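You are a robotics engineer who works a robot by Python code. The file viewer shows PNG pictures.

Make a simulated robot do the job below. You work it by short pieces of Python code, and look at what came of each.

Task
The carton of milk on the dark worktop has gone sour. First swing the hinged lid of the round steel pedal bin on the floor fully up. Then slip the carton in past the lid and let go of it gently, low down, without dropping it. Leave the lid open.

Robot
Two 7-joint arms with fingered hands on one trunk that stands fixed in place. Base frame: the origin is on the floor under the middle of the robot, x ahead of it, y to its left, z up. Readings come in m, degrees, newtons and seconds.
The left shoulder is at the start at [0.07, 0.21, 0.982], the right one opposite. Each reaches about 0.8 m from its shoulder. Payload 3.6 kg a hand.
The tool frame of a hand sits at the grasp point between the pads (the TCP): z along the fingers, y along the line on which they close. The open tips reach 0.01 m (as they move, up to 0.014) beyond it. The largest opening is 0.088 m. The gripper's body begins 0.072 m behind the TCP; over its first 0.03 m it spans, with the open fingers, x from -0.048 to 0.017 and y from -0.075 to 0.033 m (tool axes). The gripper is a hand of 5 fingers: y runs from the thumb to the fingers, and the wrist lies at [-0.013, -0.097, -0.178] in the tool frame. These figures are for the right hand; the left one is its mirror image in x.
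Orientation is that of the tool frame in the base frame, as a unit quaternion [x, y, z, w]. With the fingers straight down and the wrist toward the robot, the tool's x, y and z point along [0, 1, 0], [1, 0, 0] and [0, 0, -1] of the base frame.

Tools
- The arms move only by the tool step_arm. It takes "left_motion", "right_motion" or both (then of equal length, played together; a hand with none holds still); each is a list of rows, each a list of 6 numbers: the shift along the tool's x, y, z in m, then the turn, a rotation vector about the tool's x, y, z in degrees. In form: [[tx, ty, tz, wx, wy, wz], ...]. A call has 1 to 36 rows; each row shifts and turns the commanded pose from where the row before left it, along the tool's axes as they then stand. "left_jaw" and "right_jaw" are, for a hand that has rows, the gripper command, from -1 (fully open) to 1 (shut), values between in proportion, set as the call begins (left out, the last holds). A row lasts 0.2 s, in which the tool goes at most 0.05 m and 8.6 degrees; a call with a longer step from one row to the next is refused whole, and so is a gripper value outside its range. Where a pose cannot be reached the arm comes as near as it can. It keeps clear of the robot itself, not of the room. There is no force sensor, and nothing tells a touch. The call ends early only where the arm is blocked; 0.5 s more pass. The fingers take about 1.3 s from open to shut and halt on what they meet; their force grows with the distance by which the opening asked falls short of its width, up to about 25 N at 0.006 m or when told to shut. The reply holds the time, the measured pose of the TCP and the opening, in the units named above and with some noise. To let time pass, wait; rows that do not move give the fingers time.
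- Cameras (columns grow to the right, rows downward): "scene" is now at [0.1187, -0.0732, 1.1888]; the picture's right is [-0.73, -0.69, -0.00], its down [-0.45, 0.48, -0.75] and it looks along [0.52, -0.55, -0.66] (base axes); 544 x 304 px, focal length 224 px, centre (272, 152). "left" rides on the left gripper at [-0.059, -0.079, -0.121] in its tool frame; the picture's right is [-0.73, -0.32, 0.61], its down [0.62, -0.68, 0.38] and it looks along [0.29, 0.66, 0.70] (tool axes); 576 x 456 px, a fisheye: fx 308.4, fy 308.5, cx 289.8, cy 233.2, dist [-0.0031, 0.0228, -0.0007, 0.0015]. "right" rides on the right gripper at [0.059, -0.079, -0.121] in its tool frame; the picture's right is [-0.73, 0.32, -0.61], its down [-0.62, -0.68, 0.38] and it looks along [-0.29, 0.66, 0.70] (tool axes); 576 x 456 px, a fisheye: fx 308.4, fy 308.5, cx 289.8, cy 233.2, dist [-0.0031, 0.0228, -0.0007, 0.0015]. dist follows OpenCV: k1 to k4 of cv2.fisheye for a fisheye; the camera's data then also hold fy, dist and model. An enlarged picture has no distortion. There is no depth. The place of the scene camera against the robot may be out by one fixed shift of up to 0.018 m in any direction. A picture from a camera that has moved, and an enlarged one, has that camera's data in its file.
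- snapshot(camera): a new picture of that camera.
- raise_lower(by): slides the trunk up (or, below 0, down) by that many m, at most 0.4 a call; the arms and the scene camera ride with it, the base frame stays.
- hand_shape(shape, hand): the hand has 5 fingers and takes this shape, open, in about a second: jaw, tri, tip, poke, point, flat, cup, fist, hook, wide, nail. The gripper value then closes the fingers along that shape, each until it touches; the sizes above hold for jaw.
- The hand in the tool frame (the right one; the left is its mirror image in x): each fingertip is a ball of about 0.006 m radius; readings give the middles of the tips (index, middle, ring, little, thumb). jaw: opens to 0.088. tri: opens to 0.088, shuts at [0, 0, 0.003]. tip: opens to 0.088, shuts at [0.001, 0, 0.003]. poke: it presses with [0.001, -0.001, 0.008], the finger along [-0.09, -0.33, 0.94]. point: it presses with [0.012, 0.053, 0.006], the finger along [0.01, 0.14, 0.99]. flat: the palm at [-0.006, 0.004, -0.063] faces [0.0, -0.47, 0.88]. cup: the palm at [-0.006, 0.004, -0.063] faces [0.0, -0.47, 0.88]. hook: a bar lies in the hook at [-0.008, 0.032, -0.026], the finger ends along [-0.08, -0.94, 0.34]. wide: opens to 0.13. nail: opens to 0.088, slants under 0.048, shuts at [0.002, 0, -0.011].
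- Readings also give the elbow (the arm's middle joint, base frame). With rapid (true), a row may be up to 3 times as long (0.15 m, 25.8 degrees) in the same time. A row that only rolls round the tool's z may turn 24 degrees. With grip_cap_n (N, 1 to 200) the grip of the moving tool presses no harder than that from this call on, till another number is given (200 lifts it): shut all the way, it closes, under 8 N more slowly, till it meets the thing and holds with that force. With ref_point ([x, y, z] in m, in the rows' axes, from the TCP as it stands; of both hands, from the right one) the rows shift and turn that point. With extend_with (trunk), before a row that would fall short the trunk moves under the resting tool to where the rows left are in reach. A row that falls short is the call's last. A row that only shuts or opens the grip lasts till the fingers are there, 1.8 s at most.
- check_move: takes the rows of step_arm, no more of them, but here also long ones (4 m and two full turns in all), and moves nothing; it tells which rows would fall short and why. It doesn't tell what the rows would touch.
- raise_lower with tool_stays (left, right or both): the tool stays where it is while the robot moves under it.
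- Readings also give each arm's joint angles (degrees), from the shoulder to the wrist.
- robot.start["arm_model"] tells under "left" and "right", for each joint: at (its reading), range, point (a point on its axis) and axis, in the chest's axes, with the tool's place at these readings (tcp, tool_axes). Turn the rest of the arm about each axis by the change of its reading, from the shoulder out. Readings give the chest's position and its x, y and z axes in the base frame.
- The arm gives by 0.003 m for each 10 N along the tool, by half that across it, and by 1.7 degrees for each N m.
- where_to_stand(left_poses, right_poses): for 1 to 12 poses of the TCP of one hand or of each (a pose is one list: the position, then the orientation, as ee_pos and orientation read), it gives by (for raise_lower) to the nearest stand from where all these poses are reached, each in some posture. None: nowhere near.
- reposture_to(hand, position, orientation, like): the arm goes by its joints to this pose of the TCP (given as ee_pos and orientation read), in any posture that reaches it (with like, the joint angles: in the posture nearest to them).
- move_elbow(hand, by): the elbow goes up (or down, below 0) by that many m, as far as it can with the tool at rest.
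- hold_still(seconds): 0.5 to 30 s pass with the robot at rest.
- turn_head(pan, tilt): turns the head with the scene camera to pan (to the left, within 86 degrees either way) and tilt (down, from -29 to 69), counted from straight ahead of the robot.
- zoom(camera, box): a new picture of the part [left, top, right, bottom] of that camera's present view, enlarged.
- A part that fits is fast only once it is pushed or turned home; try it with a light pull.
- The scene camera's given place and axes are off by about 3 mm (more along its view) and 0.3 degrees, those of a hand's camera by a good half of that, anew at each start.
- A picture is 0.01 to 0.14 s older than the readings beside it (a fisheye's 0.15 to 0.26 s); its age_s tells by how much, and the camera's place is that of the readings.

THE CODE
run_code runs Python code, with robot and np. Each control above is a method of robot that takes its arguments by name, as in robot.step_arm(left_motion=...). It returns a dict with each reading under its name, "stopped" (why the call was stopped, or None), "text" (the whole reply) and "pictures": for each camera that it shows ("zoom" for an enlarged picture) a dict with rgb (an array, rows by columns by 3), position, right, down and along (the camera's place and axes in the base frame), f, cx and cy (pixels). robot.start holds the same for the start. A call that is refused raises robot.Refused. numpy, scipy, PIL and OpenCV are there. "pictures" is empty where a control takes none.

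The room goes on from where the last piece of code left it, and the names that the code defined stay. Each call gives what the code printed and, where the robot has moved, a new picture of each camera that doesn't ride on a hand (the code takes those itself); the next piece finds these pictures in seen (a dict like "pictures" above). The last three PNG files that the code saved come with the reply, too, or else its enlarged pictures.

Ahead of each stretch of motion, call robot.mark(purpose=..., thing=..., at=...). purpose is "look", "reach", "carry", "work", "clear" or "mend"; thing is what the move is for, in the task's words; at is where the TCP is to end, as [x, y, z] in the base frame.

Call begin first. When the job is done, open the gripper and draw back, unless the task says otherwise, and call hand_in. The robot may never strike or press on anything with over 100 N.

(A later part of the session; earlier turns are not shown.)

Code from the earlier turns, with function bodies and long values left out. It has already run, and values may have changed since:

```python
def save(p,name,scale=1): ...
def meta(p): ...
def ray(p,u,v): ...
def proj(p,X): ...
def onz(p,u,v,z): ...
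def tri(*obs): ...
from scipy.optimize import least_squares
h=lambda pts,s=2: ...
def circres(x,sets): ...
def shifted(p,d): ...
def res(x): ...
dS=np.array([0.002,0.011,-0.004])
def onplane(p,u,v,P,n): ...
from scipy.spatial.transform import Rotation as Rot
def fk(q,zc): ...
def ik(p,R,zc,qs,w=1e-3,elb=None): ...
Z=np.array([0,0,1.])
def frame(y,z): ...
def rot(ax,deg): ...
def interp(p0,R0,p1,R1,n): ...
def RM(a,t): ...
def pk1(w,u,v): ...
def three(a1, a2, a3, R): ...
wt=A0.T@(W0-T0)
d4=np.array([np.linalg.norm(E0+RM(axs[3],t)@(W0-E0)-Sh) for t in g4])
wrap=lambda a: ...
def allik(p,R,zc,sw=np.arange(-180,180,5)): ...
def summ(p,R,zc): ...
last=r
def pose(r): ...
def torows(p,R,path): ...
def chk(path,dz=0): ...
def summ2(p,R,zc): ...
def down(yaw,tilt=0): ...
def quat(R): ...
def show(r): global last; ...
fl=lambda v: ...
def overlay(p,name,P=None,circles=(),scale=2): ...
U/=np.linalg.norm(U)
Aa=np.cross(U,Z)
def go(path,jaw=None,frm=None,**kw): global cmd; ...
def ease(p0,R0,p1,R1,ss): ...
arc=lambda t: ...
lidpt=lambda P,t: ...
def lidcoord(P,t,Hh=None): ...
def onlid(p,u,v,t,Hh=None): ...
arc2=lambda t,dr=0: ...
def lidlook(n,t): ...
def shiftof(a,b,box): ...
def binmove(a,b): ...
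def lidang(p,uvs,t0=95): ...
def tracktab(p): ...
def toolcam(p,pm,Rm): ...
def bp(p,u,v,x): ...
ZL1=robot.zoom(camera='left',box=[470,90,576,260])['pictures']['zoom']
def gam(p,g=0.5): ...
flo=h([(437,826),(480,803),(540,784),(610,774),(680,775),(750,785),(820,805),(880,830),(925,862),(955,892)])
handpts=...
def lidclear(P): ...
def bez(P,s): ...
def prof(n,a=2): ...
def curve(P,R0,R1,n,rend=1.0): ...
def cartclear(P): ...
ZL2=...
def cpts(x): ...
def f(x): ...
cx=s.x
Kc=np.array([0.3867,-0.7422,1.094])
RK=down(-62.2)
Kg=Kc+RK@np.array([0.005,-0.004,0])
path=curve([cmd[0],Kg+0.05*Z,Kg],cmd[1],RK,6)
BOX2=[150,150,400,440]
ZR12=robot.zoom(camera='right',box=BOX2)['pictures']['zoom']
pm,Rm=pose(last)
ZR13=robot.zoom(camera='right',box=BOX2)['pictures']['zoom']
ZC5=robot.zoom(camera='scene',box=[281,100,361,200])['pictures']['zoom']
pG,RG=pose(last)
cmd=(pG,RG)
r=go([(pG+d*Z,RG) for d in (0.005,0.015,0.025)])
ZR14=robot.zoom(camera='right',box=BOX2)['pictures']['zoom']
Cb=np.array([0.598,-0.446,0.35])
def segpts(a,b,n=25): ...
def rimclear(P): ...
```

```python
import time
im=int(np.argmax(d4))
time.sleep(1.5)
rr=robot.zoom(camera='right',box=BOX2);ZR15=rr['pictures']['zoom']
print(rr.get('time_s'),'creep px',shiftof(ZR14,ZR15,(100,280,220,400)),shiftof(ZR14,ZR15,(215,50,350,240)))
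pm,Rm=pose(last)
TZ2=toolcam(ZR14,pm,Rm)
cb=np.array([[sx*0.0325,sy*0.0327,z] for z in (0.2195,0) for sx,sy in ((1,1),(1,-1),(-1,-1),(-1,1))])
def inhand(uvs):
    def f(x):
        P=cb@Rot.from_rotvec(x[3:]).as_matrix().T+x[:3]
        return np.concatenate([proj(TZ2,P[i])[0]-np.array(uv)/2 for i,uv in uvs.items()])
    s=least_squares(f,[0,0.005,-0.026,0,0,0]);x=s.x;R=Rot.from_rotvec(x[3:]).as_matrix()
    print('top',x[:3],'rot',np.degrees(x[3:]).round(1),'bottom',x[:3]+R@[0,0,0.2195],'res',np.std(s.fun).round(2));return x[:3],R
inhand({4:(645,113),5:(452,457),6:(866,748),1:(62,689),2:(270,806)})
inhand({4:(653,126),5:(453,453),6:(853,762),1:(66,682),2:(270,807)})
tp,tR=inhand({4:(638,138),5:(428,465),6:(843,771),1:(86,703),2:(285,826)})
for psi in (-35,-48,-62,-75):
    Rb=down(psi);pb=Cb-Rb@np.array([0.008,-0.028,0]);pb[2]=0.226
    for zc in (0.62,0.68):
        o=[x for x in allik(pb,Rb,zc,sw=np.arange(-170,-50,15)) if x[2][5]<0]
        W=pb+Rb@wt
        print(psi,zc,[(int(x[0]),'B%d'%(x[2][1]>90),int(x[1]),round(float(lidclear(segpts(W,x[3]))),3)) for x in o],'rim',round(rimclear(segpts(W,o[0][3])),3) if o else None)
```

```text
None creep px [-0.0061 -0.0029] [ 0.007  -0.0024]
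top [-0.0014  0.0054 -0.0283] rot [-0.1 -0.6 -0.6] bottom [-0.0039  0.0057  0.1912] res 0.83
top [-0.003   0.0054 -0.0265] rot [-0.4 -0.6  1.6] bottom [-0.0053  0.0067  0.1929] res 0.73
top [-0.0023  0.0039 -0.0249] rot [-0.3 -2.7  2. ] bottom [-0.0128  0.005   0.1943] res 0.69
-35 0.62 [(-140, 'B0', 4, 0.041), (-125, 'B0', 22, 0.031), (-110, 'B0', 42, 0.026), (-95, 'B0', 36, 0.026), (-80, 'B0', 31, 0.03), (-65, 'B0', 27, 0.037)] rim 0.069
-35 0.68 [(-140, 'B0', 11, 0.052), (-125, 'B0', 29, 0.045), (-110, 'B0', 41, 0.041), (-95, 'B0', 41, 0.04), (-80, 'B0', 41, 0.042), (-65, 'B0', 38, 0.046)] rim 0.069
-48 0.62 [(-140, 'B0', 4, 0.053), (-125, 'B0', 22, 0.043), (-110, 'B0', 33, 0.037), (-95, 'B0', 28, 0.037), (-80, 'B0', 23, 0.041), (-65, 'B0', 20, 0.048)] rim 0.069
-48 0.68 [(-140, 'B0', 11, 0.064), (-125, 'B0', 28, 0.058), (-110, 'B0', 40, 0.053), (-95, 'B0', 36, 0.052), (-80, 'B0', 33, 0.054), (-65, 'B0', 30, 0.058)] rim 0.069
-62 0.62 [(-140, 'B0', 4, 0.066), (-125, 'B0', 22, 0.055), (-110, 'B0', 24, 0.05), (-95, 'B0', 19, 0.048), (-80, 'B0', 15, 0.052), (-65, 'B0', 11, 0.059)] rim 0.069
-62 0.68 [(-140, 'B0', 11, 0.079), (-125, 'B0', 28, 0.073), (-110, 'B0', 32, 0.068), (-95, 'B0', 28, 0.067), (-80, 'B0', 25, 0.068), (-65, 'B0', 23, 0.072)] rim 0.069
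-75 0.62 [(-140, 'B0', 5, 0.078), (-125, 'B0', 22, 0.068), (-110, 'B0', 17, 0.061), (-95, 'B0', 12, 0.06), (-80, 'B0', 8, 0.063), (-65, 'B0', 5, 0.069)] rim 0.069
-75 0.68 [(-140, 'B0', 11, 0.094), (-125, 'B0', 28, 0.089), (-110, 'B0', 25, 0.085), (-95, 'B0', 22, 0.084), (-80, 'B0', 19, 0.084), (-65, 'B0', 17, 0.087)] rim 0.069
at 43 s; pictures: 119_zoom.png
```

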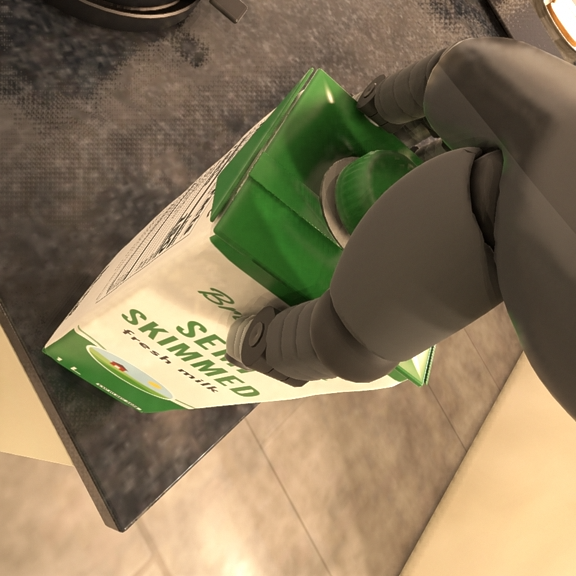

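```python
Rb=down(-71);off=np.array([0.008,-0.027,0])
pb=Cb-Rb@off;pb[2]=0.226;print(pb)
ZT=0.68;drop=last['chest position'][2]-ZT
pA=pb+(drop+0.05)*Z
cmd=pose(last)
def arclen_path(P,R0,R1,n,a=3):
    ss=np.linspace(0,1,400);X_=np.array([bez(P,s) for s in ss]);L_=np.r_[0,np.cumsum(np.linalg.norm(np.diff(X_,axis=0),axis=1))]
    rv=Rot.from_matrix(R1@R0.T).as_rotvec()
    return [(bez(P,np.interp(k*L_[-1],L_,ss)),Rot.from_rotvec(rv*k).as_matrix()@R0) for k in prof(n,a)],L_[-1]
path,Ln=arclen_path([cmd[0],[0.45,-0.60,1.135],[pb[0]-0.03,pb[1]-0.02,1.08],pA],cmd[1],Rb,19)
print(Ln,drop,pA)
cp=cb@tR.T+tp
for p,R in path:
    P=p+cp@R.T;print(p,'low',P[:,2].min().round(3),'ymin',P[:,1].min().round(3),'lid',round(lidclear(P),3))
print(robot.check_move(right_motion=torows(*cmd,path+[(pA-0.07*Z,Rb)]))['text'][:400])
o=[x for x in allik(pb,Rb,ZT,sw=np.arange(-170,-50,15)) if x[2][5]<0];print([(x[0],x[2].round(0)) for x in o])
```

```text
[ 0.5992 -0.4741  0.226 ]
0.5337221275295351 0.5188 [ 0.5992 -0.4741  0.7948]
[ 0.3911 -0.7279  1.1203] low 0.924 ymin -0.782 lid 0.359
[ 0.3986 -0.713   1.1214] low 0.925 ymin -0.767 lid 0.354
[ 0.4105 -0.691   1.1218] low 0.926 ymin -0.745 lid 0.346
[ 0.4278 -0.6626  1.1197] low 0.924 ymin -0.716 lid 0.336
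[ 0.4462 -0.6354  1.1141] low 0.918 ymin -0.688 lid 0.325
[ 0.4652 -0.6097  1.1046] low 0.908 ymin -0.663 lid 0.313
[ 0.4843 -0.586   1.0909] low 0.895 ymin -0.639 lid 0.297
[ 0.5027 -0.5647  1.0731] low 0.877 ymin -0.617 lid 0.28
[ 0.5199 -0.5459  1.0516] low 0.856 ymin -0.598 lid 0.262
[ 0.5355 -0.5299  1.0269] low 0.831 ymin -0.582 lid 0.237
[ 0.5494 -0.5164  0.9998] low 0.804 ymin -0.568 lid 0.21
[ 0.5613 -0.5052  0.9707] low 0.775 ymin -0.556 lid 0.182
[ 0.5715 -0.4962  0.9403] low 0.744 ymin -0.547 lid 0.154
[ 0.58   -0.4889  0.9088] low 0.713 ymin -0.54 lid 0.127
[ 0.5871 -0.4831  0.8768] low 0.681 ymin -0.534 lid 0.102
[ 0.5928 -0.4787  0.8442] low 0.648 ymin -0.529 lid 0.081
[ 0.5963 -0.4761  0.8196] low 0.623 ymin -0.526 lid 0.07
[ 0.5983 -0.4747  0.8031] low 0.607 ymin -0.524 lid 0.066
[ 0.5992 -0.4741  0.7948] low 0.599 ymin -0.524 lid 0.066
right hand would fall short: row 15, 16, 17, 18, 19, 20 (row 15: joint 1, 2 at its end (1 is at the shoulder); short by 0.027 m and 0.0 degrees; another posture of the arm reaches the last pose; with extend_with the robot looks for a place from which the rows are in reach)
right fingertips at the last pose, as now bent (base frame): [[0.621, -0.52, 0.723], [0.604, -0.516, 0.721], [0.59, -0.521, 0.
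[(np.int64(-140), array([  74.,   31., -136.,   36.,   79.,  -45.,  103.])), (np.int64(-125), array([  69.,   33., -119.,   36.,   66.,  -50.,  101.])), (np.int64(-110), array([  64.,   35., -102.,   36.,   54.,  -54.,   98.])), (np.int64(-95), array([ 59.,  35., -84.,  36.,  42., -57.,  95.])), (np.int64(-80), array([ 53.,  34., -67.,  36.,  30., -60.,  90.])), (np.int64(-65), array([ 49.,  32., -50.,  36.,  18., -62.,  85.]))]
at 43 s; pictures: scene
```

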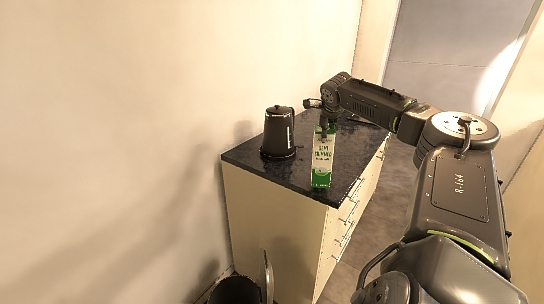

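```python
def clearance(path):
    m1=m2=9
    for p,R in path:
        P=np.vstack([p+cp@R.T,p+(cp[:4]*0.5+cp[4:]*0.5)@R.T])
        Hn=p+handpts@R.T*np.array([1,1,1])
        dcab=np.hypot(np.maximum(P[:,1]+0.70,0),np.maximum(P[:,2]-0.902,0)).min()
        m1=min(m1,dcab);m2=min(m2,lidclear(P))
    return round(m1,3),round(m2,3)
cands={
'a':[[0.40,-0.58,1.15],[0.42,-0.56,0.95],[0.50,-0.50,0.88],pA],
'b':[[0.42,-0.56,1.15],[0.44,-0.58,0.88],pA],
'c':[[0.40,-0.55,1.16],[0.38,-0.56,0.90],[0.5,-0.5,0.90],pA],
'd':[[0.44,-0.58,1.15],[0.50,-0.58,0.95],[0.58,-0.52,0.88],pA],
'e':[[0.36,-0.55,1.16],[0.30,-0.56,0.90],[0.45,-0.5,0.90],pA],
'f':[[0.42,-0.55,1.16],[0.44,-0.48,1.0],[0.50,-0.46,0.85],pA],
}
for k,P in cands.items():
    path,Ln=arclen_path([cmd[0]]+P,cmd[1],Rb,20)
    print(k,round(Ln,3),clearance(path),robot.check_move(right_motion=torows(*cmd,path+[(pA-0.06*Z,Rb)]))['text'].split('right fingertips')[0][:170].strip())
```

```text
a 0.513 (np.float64(0.011), np.float64(0.049)) every row is in reach
b 0.508 (np.float64(0.008), np.float64(0.039)) every row is in reach
c 0.528 (np.float64(0.016), np.float64(0.051)) every row is in reach
d 0.497 (np.float64(0.008), np.float64(0.061)) right hand would fall short: row 15, 16, 17, 18, 19, 20, 21 (row 15: joint 1, 2 at its end (1 is at the shoulder); short by 0.011 m and 0.0 degrees; another posture of th
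e 0.568 (np.float64(0.019), np.float64(0.044)) every row is in reach
f 0.549 (np.float64(0.024), np.float64(0.053)) right hand would fall short: row 16, 17, 18, 19, 20, 21 (row 16: joint 1, 2 at its end (1 is at the shoulder); short by 0.012 m and 0.0 degrees; another posture of the ar
at 43 s; pictures: scene
```

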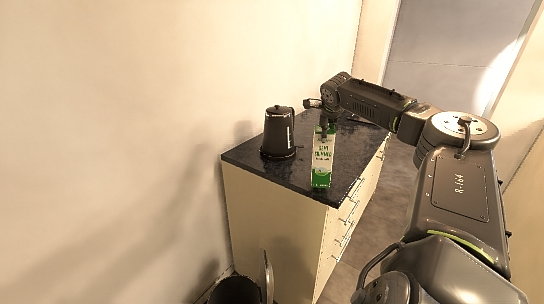

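```python
from scipy.interpolate import CubicSpline
def spline_path(Wp,R0,R1,n,a=3):
    Wp=np.array(Wp,float);d=np.r_[0,np.cumsum(np.linalg.norm(np.diff(Wp,axis=0),axis=1))]
    cs=CubicSpline(d,Wp,bc_type='natural');ss=np.linspace(0,d[-1],500);L_=np.r_[0,np.cumsum(np.linalg.norm(np.diff(cs(ss),axis=0),axis=1))]
    rv=Rot.from_matrix(R1@R0.T).as_rotvec()
    return [(cs(np.interp(k*L_[-1],L_,ss)),Rot.from_rotvec(rv*k).as_matrix()@R0) for k in prof(n,a)],L_[-1]
pA=pb+(drop+0.06)*Z
path,Ln=spline_path([cmd[0],[0.393,-0.655,1.122],[0.40,-0.59,1.078],[0.415,-0.555,0.99],[0.465,-0.52,0.90],[0.54,-0.49,0.847],pA],cmd[1],Rb,23)
t=robot.check_move(right_motion=torows(*cmd,path+[(pA-0.07*Z,Rb)]))['text']
print(Ln,clearance(path),t[:200])
if t.startswith('every') and min(clearance(path))>0.02:
    robot.mark(purpose='carry',thing='carton of milk',at=fl(pb))
    r=go(path);print(r['right_fingertips'])
    ZR16=robot.zoom(camera='right',box=BOX2)['pictures']['zoom'];save(ZR16,'ZR16.png',2)
    R16=robot.snapshot(camera='right')['pictures']['right'];overlay(gam(R16,0.7),'R16.png',None,[(Cb,0.116,U,Aa),(Cb*[1,1,0]+0.03*Z,0.116,U,Aa)])
```

```text
0.5391995725760967 (np.float64(0.023), np.float64(0.054)) every row is in reach
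right fingertips at the last pose, as now bent (base frame): [[0.621, -0.52, 0.732], [0.603, -0.516, 0.73], [0.59, -0.521, 0.733], [0.582, -0.532, 0.751], [0.589, -0.443, 0.731]]
stopped None t 48.7 pos [0.5986, -0.4733, 0.8034] w 0.0652 q [51.1, 41.5, -57.4, 54.4, 26.4, -73.0, 88.1] elb [0.275, -0.3965, 1.0597] chest [0.0044, -0.0028, 1.2008]
err [-0.0006  0.0008 -0.0014] [0.1 0.4 0.2]
[[0.0039, 0.0508, 0.0021], [-0.0101, 0.0409, 0.0046], [-0.0226, 0.0402, 0.0016], [-0.036, 0.0472, -0.0149], [0.0001, -0.0324, 0.0032]]
at 49 s; pictures: scene, ZR16.png, R16.png
```

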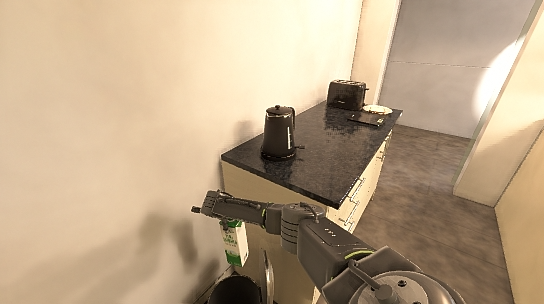

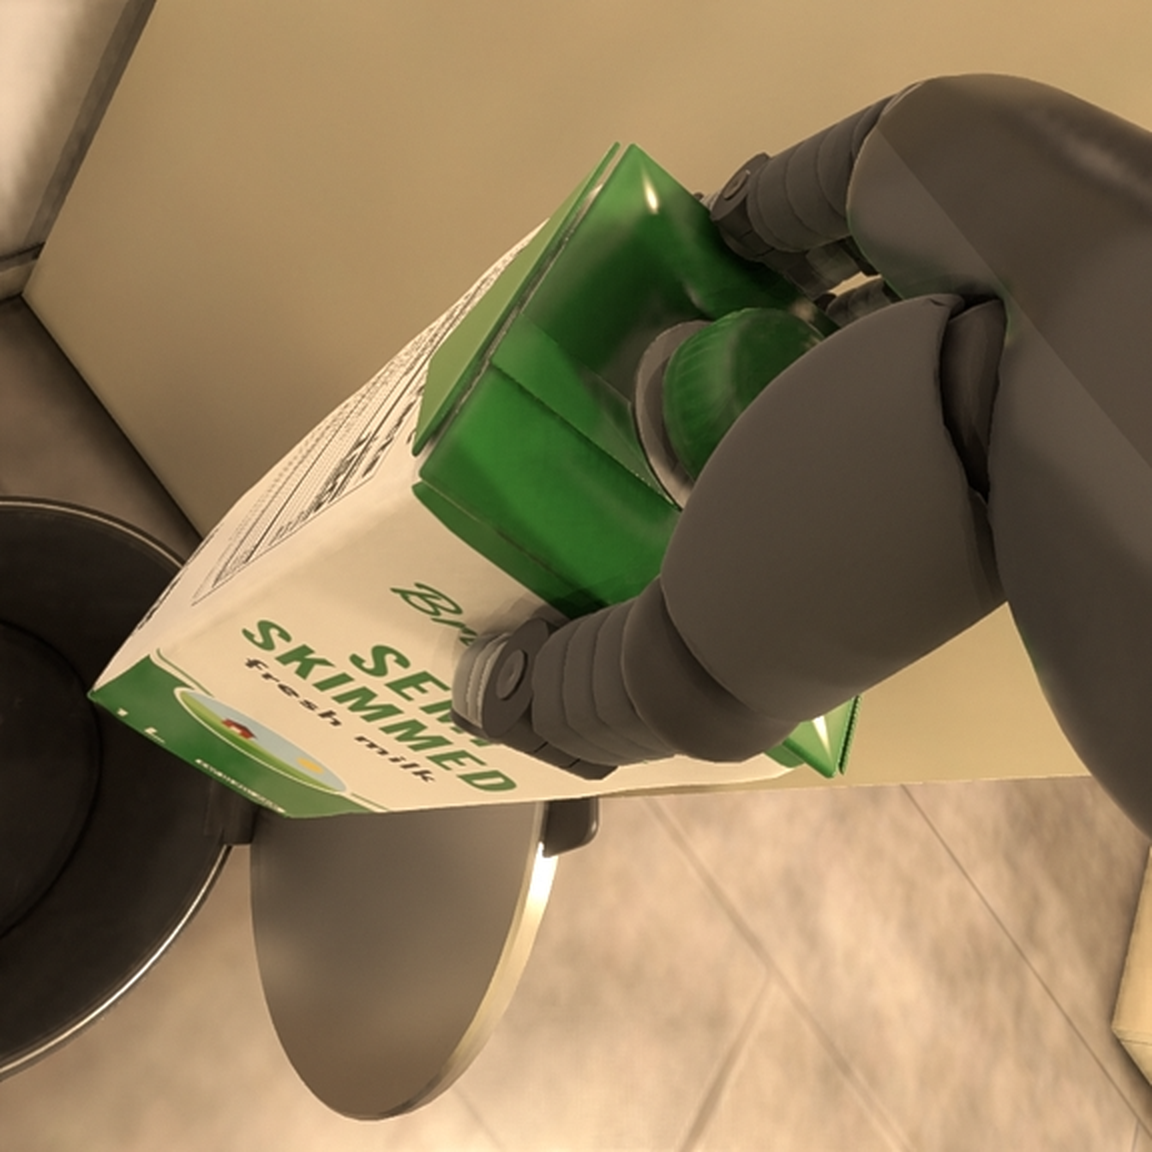

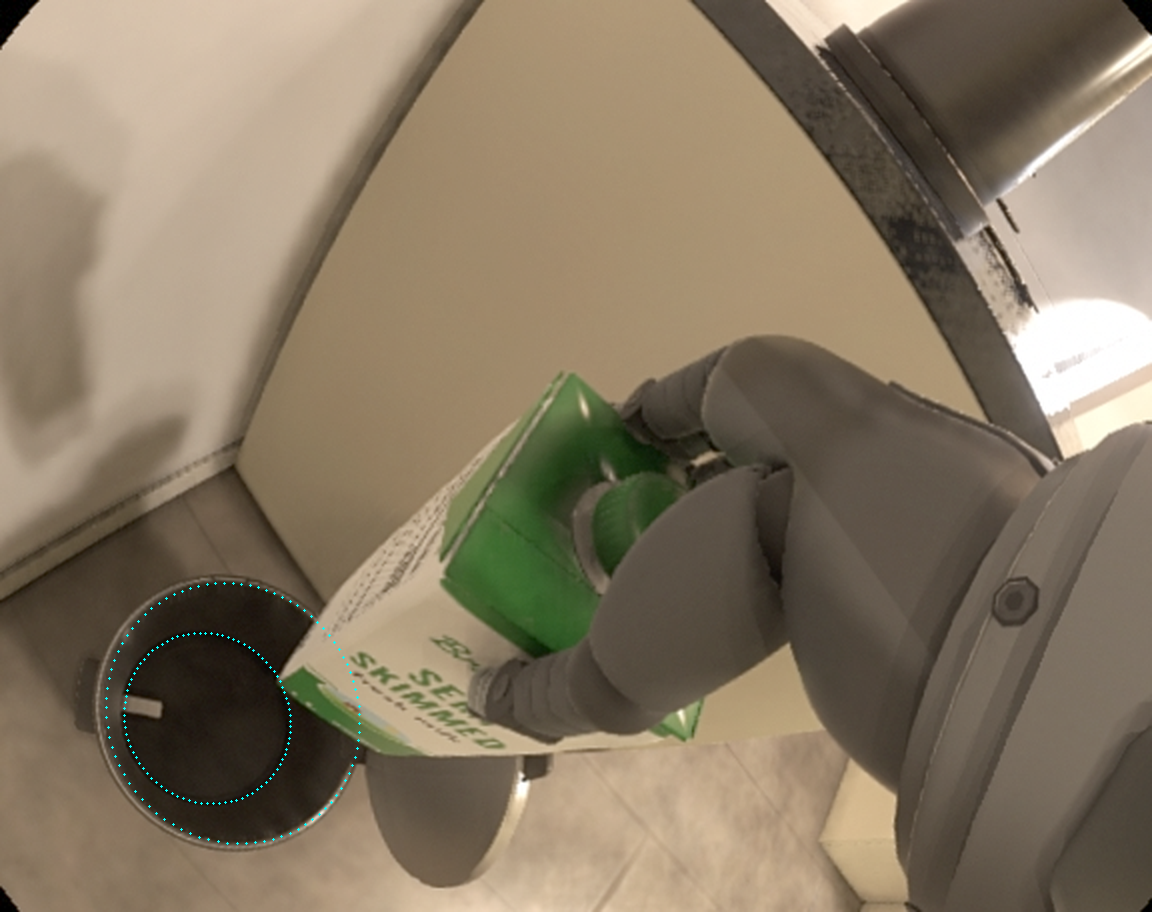

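```python
ZB1=robot.zoom(camera='right',box=[40,280,200,432])['pictures']['zoom'];save(gam(ZB1,0.55),'ZB1.png',2)
def armclear(dz=0):
    pm,Rm=pose(last);W=pm+Rm@wt-dz*Z;E=np.array(last['right_elbow'])-dz*Z
    return round(lidclear(segpts(W,E)),3),round(rimclear(segpts(W,E)),3)
cl=[armclear(d) for d in np.arange(0,0.58,0.04)];print(cl)
if min(c[0] for c in cl)>0.062:
    robot.mark(purpose='carry',thing='carton of milk',at=fl(pb))
    r=robot.raise_lower(by=-0.28);show(r);print(r['right_fingertips'])
    ZB2=robot.zoom(camera='right',box=[0,230,230,456])['pictures']['zoom'];save(gam(ZB2,0.55),'ZB2.png',2)
    ZR17=robot.zoom(camera='right',box=BOX2)['pictures']['zoom'];save(ZR17,'ZR17.png',2)
```

```text
[(np.float64(0.419), np.float64(0.632)), (np.float64(0.382), np.float64(0.592)), (np.float64(0.346), np.float64(0.552)), (np.float64(0.312), np.float64(0.512)), (np.float64(0.278), np.float64(0.473)), (np.float64(0.245), np.float64(0.433)), (np.float64(0.213), np.float64(0.393)), (np.float64(0.183), np.float64(0.353)), (np.float64(0.155), np.float64(0.314)), (np.float64(0.129), np.float64(0.274)), (np.float64(0.106), np.float64(0.235)), (np.float64(0.087), np.float64(0.195)), (np.float64(0.073), np.float64(0.157)), (np.float64(0.063), np.float64(0.119)), (np.float64(0.06), np.float64(0.082))]
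at 49 s; pictures: ZB1.png
```

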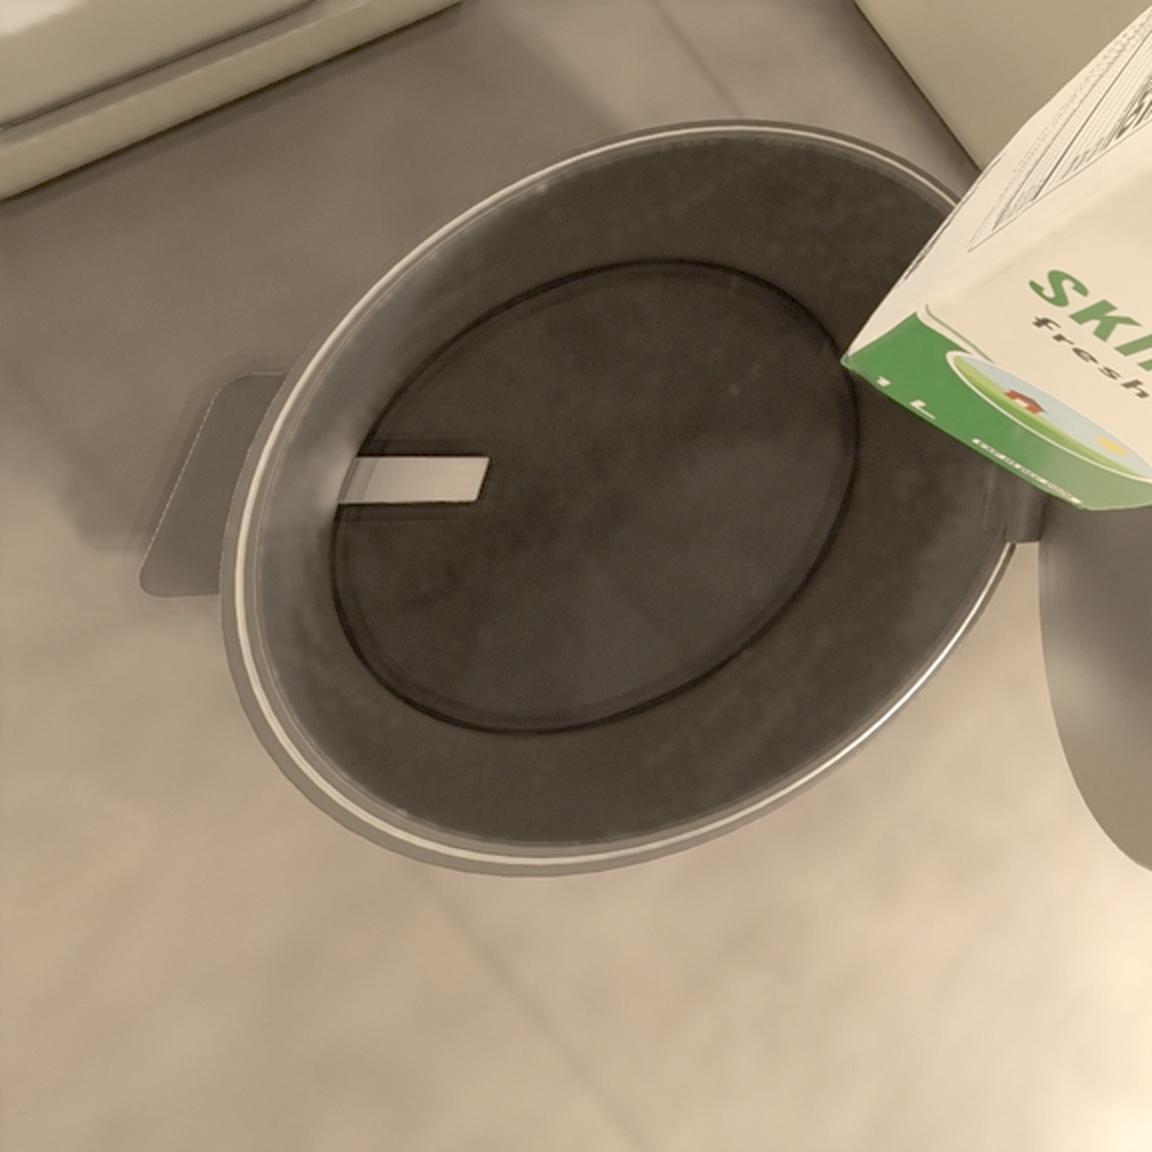

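```python
robot.mark(purpose='carry',thing='carton of milk',at=fl(pb))
r=robot.raise_lower(by=-0.28);show(r);print(r['right_fingertips'])
ZB2=robot.zoom(camera='right',box=[0,230,230,456])['pictures']['zoom'];save(gam(ZB2,0.55),'ZB2.png',2)
ZR17=robot.zoom(camera='right',box=BOX2)['pictures']['zoom'];save(ZR17,'ZR17.png',2)
print('shift px',shiftof(ZR16,ZR17,(100,280,220,400)),shiftof(ZR16,ZR17,(215,100,330,240)))
```

```text
stopped None t 52.6 pos [0.5995, -0.4722, 0.5233] w 0.0668 q [52.1, 41.6, -59.5, 54.0, 27.3, -72.6, 89.3] elb [0.2705, -0.3946, 0.7821] chest [0.0021, -0.0016, 0.922]
[[0.0039, 0.0508, 0.0021], [-0.0101, 0.0409, 0.0046], [-0.0226, 0.0402, 0.0016], [-0.036, 0.0472, -0.0149], [0.0001, -0.0324, 0.0032]]
shift px [ 1.4375 -2.1445] [-0.8226  0.1277]
at 53 s; pictures: scene, ZB2.png, ZR17.png
```

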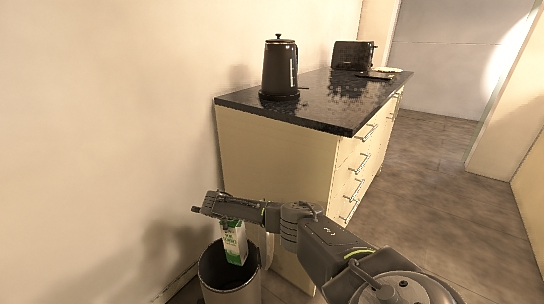

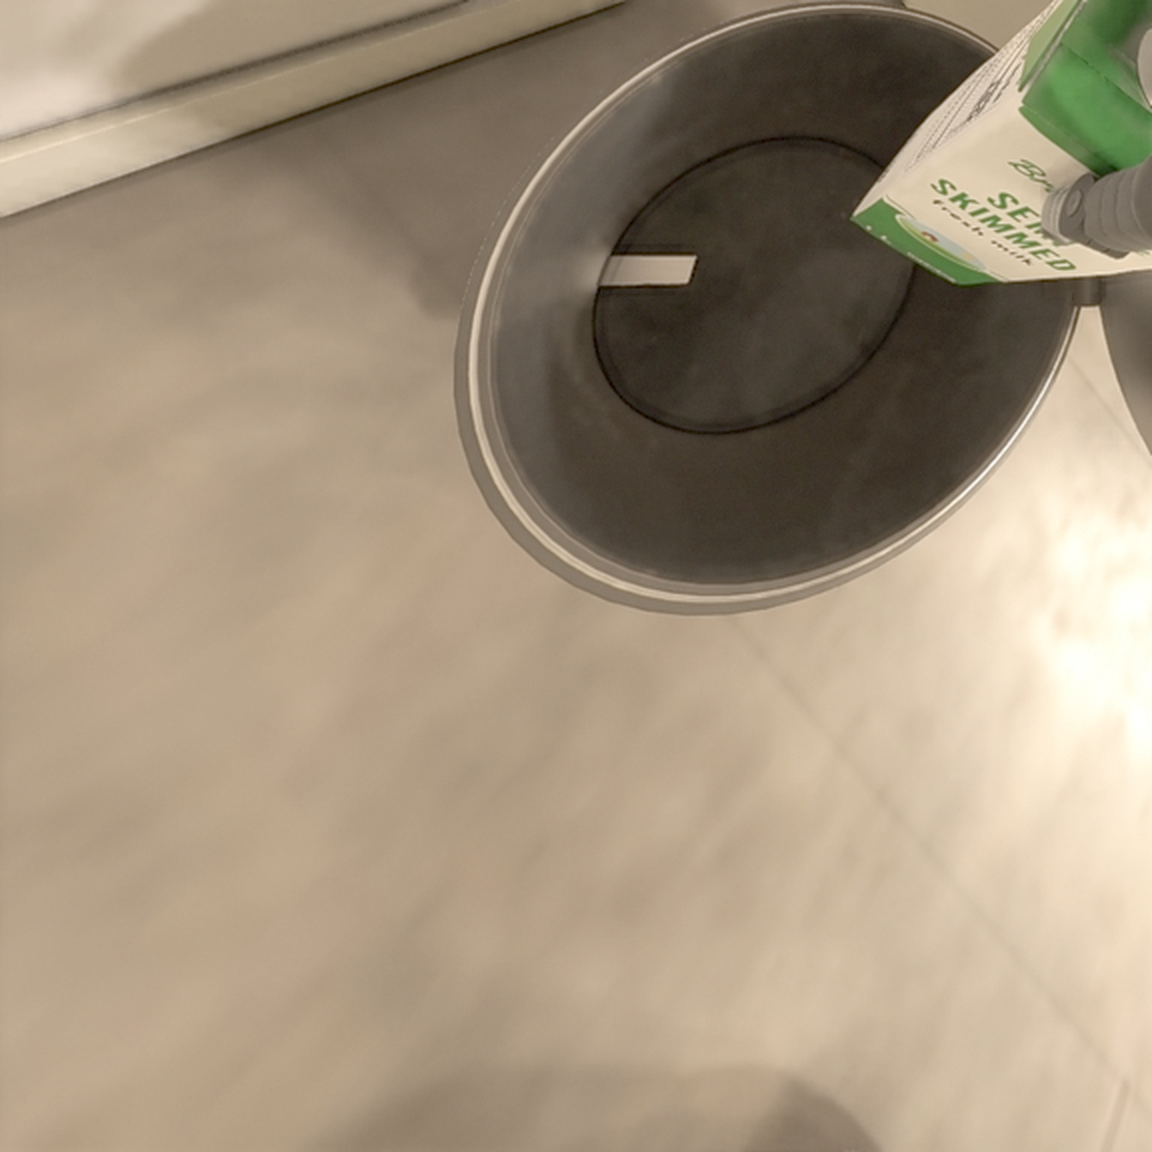

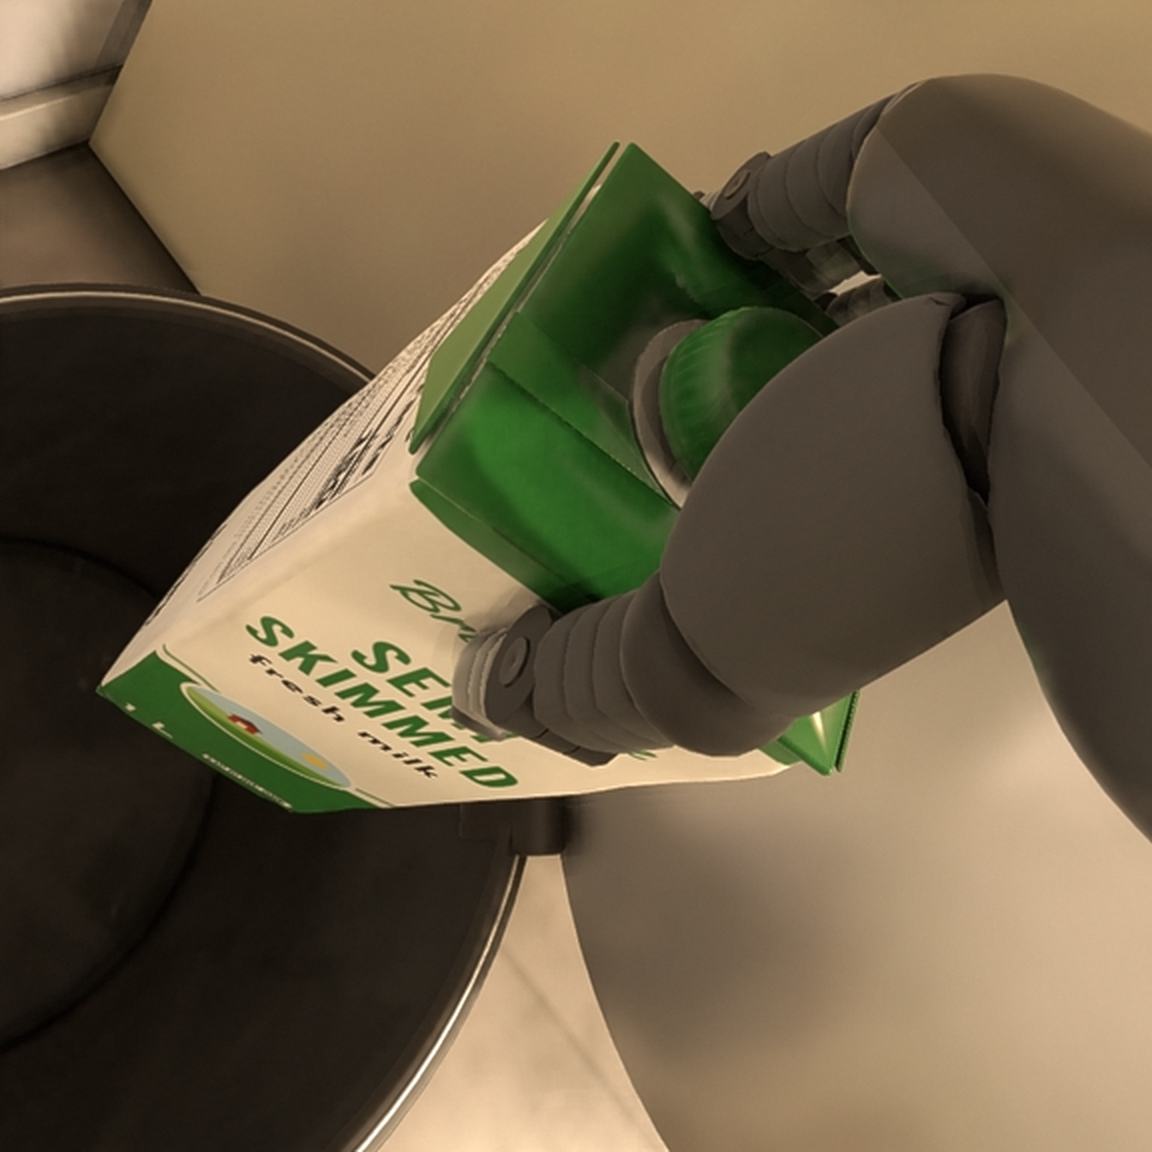

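```python
fB1=h([(660,261),(560,279),(480,322),(400,397),(338,505),(333,570),(355,655),(420,711),(520,734),(620,718),(720,668),(800,585),(850,480),(857,400),(810,314),(740,273)])
fB2=h([(795,137),(720,152),(660,190),(615,245),(594,320),(610,385),(655,421),(715,433),(780,421),(840,385),(890,330),(912,275),(880,166),(840,144)])
fL2=h([(165,556),(220,505),(300,470),(400,456),(500,466),(600,497),(690,547),(750,606),(785,668),(795,715)])
s=least_squares(circres,[.598,-.446,.03,.116],args=([(ZB1,fB1),(ZB2,fB2)],));print('floor R',s.x,np.std(s.fun))
s=least_squares(circres,[.598,-.446,.03,.116],args=([(ZL1,flo),(ZL2,fL2)],));print('floor L',s.x,np.std(s.fun))
s=least_squares(circres,[.598,-.446,.03,.116],args=([(ZB1,fB1),(ZB2,fB2),(ZL1,flo),(ZL2,fL2)],));print('floor all',s.x,np.std(s.fun))
# bright ring of the rim
rB1=h([(740,128),(620,146),(500,198),(400,274),(310,377),(255,490),(240,590),(265,700),(330,790),(420,843),(530,861),(650,847),(760,806),(870,728),(950,645),(1005,555),(930,192),(850,147)])
rB2=h([(840,8),(740,23),(650,72),(570,143),(505,237),(473,370),(490,470),(540,544),(620,589),(700,602),(800,590),(900,546),(980,478),(1040,398),(1075,315),(970,37)])
s=least_squares(circres,[.598,-.446,.35,.12],args=([(ZB1,rB1),(ZB2,rB2)],));print('rim',s.x,np.std(s.fun));rimfit=s.x
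for p,pts_ in [(ZB1,fB1),(ZB2,fB2)]:
    s=least_squares(lambda x:circres([x[0],x[1],x[2],0.116],[(p,pts_)]),[.598,-.446,.03]);print('floor r=.116',s.x,np.std(s.fun))
print('lever',tri((ZB1,490/2,457/2),(ZB2,697/2,256/2)),tri((ZB1,476/2,501/2),(ZB2,688/2,283/2)))
tp,tR=inhand({4:(630,143),5:(416,477),6:(833,774),1:(97,691),2:(294,812)})
pm,Rm=pose(last);cp=cb@tR.T+tp;print((pm+cp@Rm.T)[:4],'axis',Rm@tR[:,2])
```

```text
floor R [ 0.5995 -0.4421  0.0318  0.1156] 0.0007059746807915107
floor L [ 0.5931 -0.4467  0.03    0.1156] 0.0006623104374275291
floor all [ 0.5972 -0.4447  0.0242  0.1173] 0.0024804324691795445
rim [ 0.5992 -0.4423  0.349   0.1191] 0.0006345952180711345
floor r=.116 [ 0.5991 -0.4423  0.0286] 0.0008456404751802135
floor r=.116 [ 0.5996 -0.4424  0.0295] 0.00042891880314172015
lever (array([ 0.6506, -0.4065,  0.0081]), [0.0004781554853243, 0.00047815548532450185]) (array([ 0.6351, -0.3908,  0.0654]), [0.00013764481842163943, 0.000137644818421674])
top [-0.0021  0.0034 -0.0234] rot [-1.5 -2.9  1.4] bottom [-0.0134  0.0091  0.1957] res 1.0
[[ 0.6303 -0.5071  0.3269]
 [ 0.6106 -0.4447  0.325 ]
 [ 0.5487 -0.4641  0.3284]
 [ 0.5683 -0.5265  0.3303]] axis [-0.0417 -0.0438 -0.9982]
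at 53 s; pictures: none, as the robot has not moved
```

```python
robot.mark(purpose='carry',thing='carton of milk',at=fl(pb))
r=robot.raise_lower(by=-0.235);show(r);print(r['right_fingertips']);print(armclear())
S18=robot.zoom(camera='scene',box=[170,170,330,280])['pictures']['zoom'];save(S18,'S18.png',2)
ZR18=robot.zoom(camera='right',box=BOX2)['pictures']['zoom'];save(gam(ZR18,0.7),'ZR18.png',2)
ZL18=robot.zoom(camera='left',box=[480,90,576,260])['pictures']['zoom'];save(gam(ZL18,0.7),'ZL18.png',2)
print('shift px',shiftof(ZR17,ZR18,(100,280,220,400)),shiftof(ZR17,ZR18,(215,100,330,240)))
pm,Rm=pose(last);print(robot.check_move(right_motion=torows(pm,Rm,[(pm-d*Z,Rm) for d in (0.02,0.04,0.06,0.07)]))['text'][:200])
```

```text
stopped None t 56.2 pos [0.5994, -0.4721, 0.2886] w 0.0669 q [52.1, 41.6, -59.8, 53.7, 27.4, -72.4, 89.5] elb [0.2714, -0.395, 0.5486] chest [0.0021, -0.0013, 0.6878]
[[0.0039, 0.0508, 0.0021], [-0.0083, 0.0407, 0.0028], [-0.0226, 0.0402, 0.0016], [-0.036, 0.0472, -0.0149], [0.0001, -0.0324, 0.0032]]
(np.float64(0.066), np.float64(0.123))
shift px [-2.4792 -0.4977] [1.6164 1.3198]
every row is in reach
right fingertips at the last pose, as now bent (base frame): [[0.621, -0.52, 0.215], [0.605, -0.515, 0.213], [0.591, -0.52, 0.216], [0.581, -0.53, 0.232], [0.589, -0.443, 0.214]]
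at 56 s; pictures: scene, S18.png, ZR18.png, ZL18.png
```

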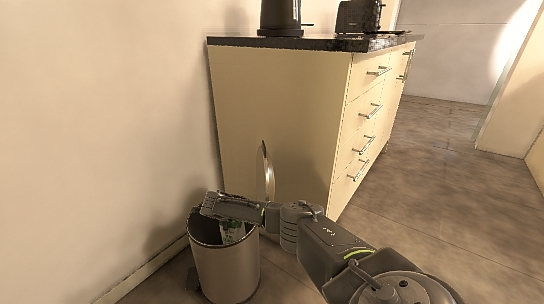

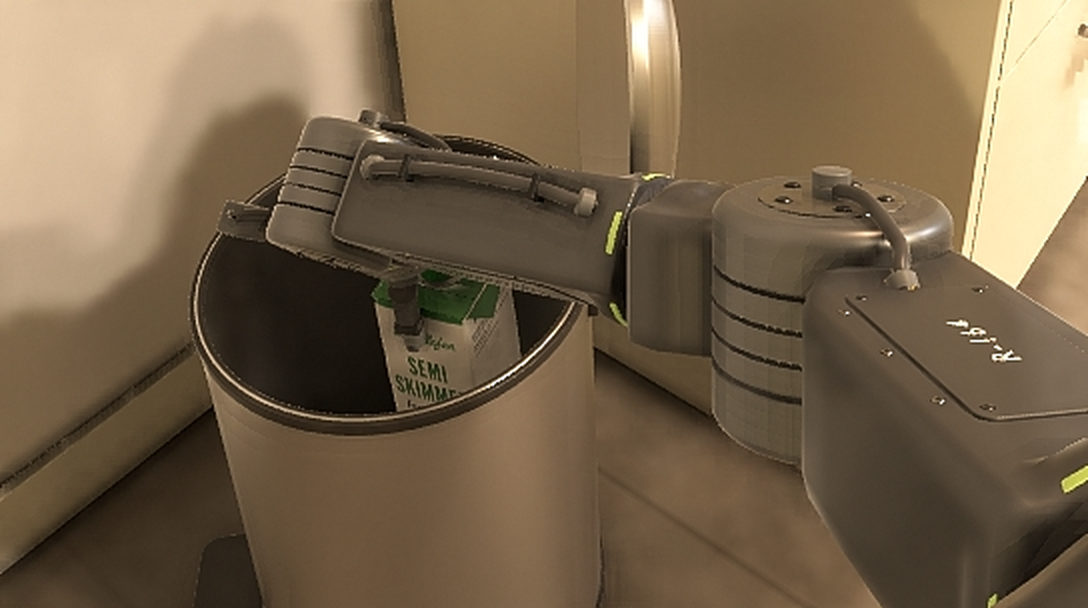

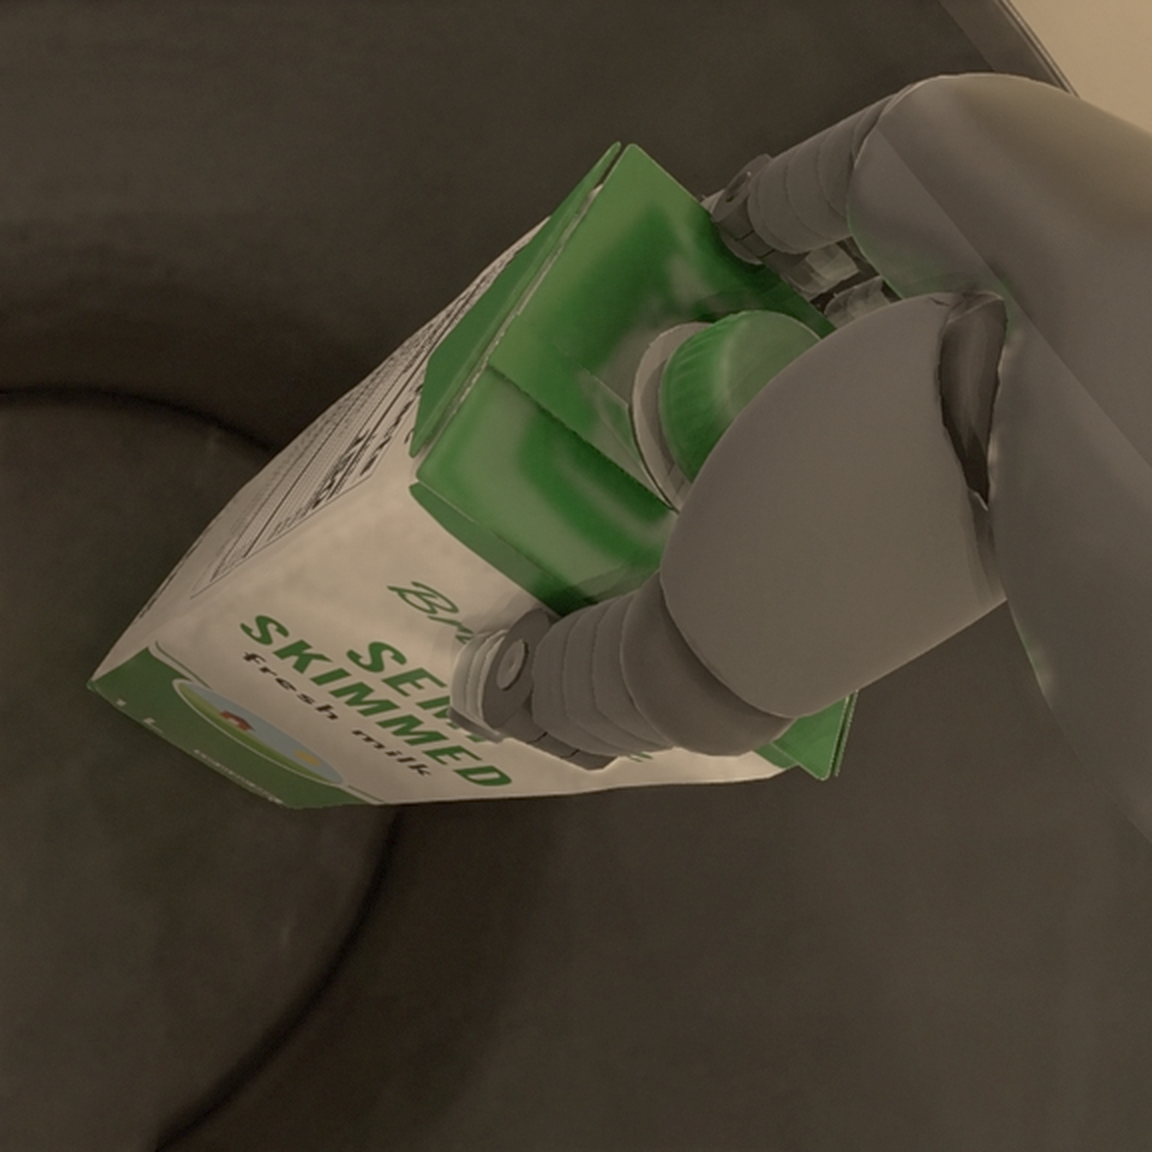

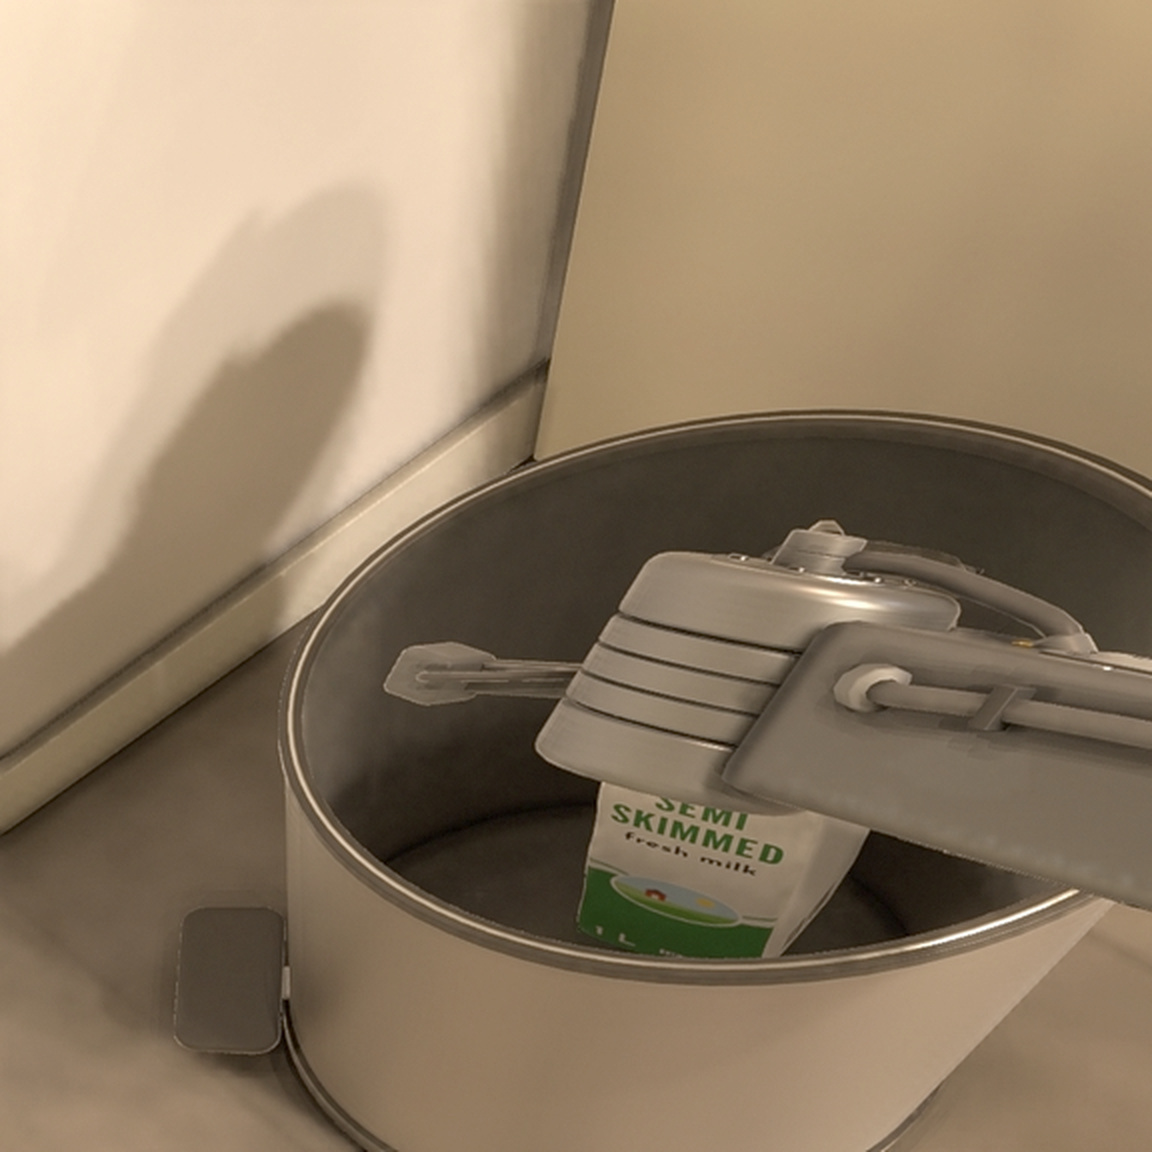

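```python
fB3=h([(0,394),(60,389),(130,397),(200,415),(270,450),(397,820),(380,885),(345,955),(300,1020),(240,1080),(160,1145)])
s=least_squares(circres,[.598,-.446,.03,.116],args=([(ZB1,fB1),(ZB2,fB2),(ZR18,fB3)],));print('floor',s.x,np.std(s.fun))
s=least_squares(lambda x:circres([x[0],x[1],x[2],0.1156],[(ZR18,fB3)]),[.598,-.446,.03]);print('floor near',s.x,np.std(s.fun))
tp,tR=inhand({4:(629,145),5:(415,480),6:(826,780),1:(88,686),2:(286,807)})
cmd=pose(last);p0,R0=cmd
zs=[0.282,0.270,0.256,0.245,0.237,0.232,0.229,0.2265,0.2245]
robot.mark(purpose='carry',thing='carton of milk',at=[float(p0[0]),float(p0[1]),0.2245])
r=go([(np.array([p0[0],p0[1],z]),R0) for z in zs]);print(r['right_fingertips']);print(armclear())
ZR19=robot.zoom(camera='right',box=BOX2)['pictures']['zoom'];save(gam(ZR19,0.7),'ZR19.png',2)
S19=robot.zoom(camera='scene',box=[170,170,330,280])['pictures']['zoom'];save(S19,'S19.png',2)
ZL19=robot.zoom(camera='left',box=[480,90,576,260])['pictures']['zoom'];save(gam(ZL19,0.7),'ZL19.png',2)
print('shift px',shiftof(ZR18,ZR19,(100,280,220,400)),shiftof(ZR18,ZR19,(215,100,330,240)))
```

```text
floor [ 0.5999 -0.4423  0.031   0.1157] 0.0008810108870686532
floor near [ 0.601  -0.4423  0.0319] 0.0006265666913677306
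top [-0.0023  0.0029 -0.0229] rot [-1.7 -2.2  1.6] bottom [-0.0108  0.0092  0.1963] res 0.89
stopped None t 59.2 pos [0.602, -0.4738, 0.2238] w 0.0663 q [51.2, 31.5, -60.1, 33.3, 24.7, -59.5, 88.3] elb [0.2911, -0.3492, 0.5251] chest [0.0019, -0.001, 0.6878]
err [ 0.0026 -0.0017 -0.0007] [ 0.1  0.  -0. ]
[[0.004, 0.0504, 0.0024], [-0.0108, 0.0421, 0.0035], [-0.0239, 0.0413, 0.0002], [-0.036, 0.0472, -0.0149], [-0.0002, -0.0305, 0.0025]]
(np.float64(0.084), np.float64(0.067))
shift px [2.589  0.0572] [ 0.2372 -0.4988]
at 59 s; pictures: scene, ZR19.png, S19.png, ZL19.png
```

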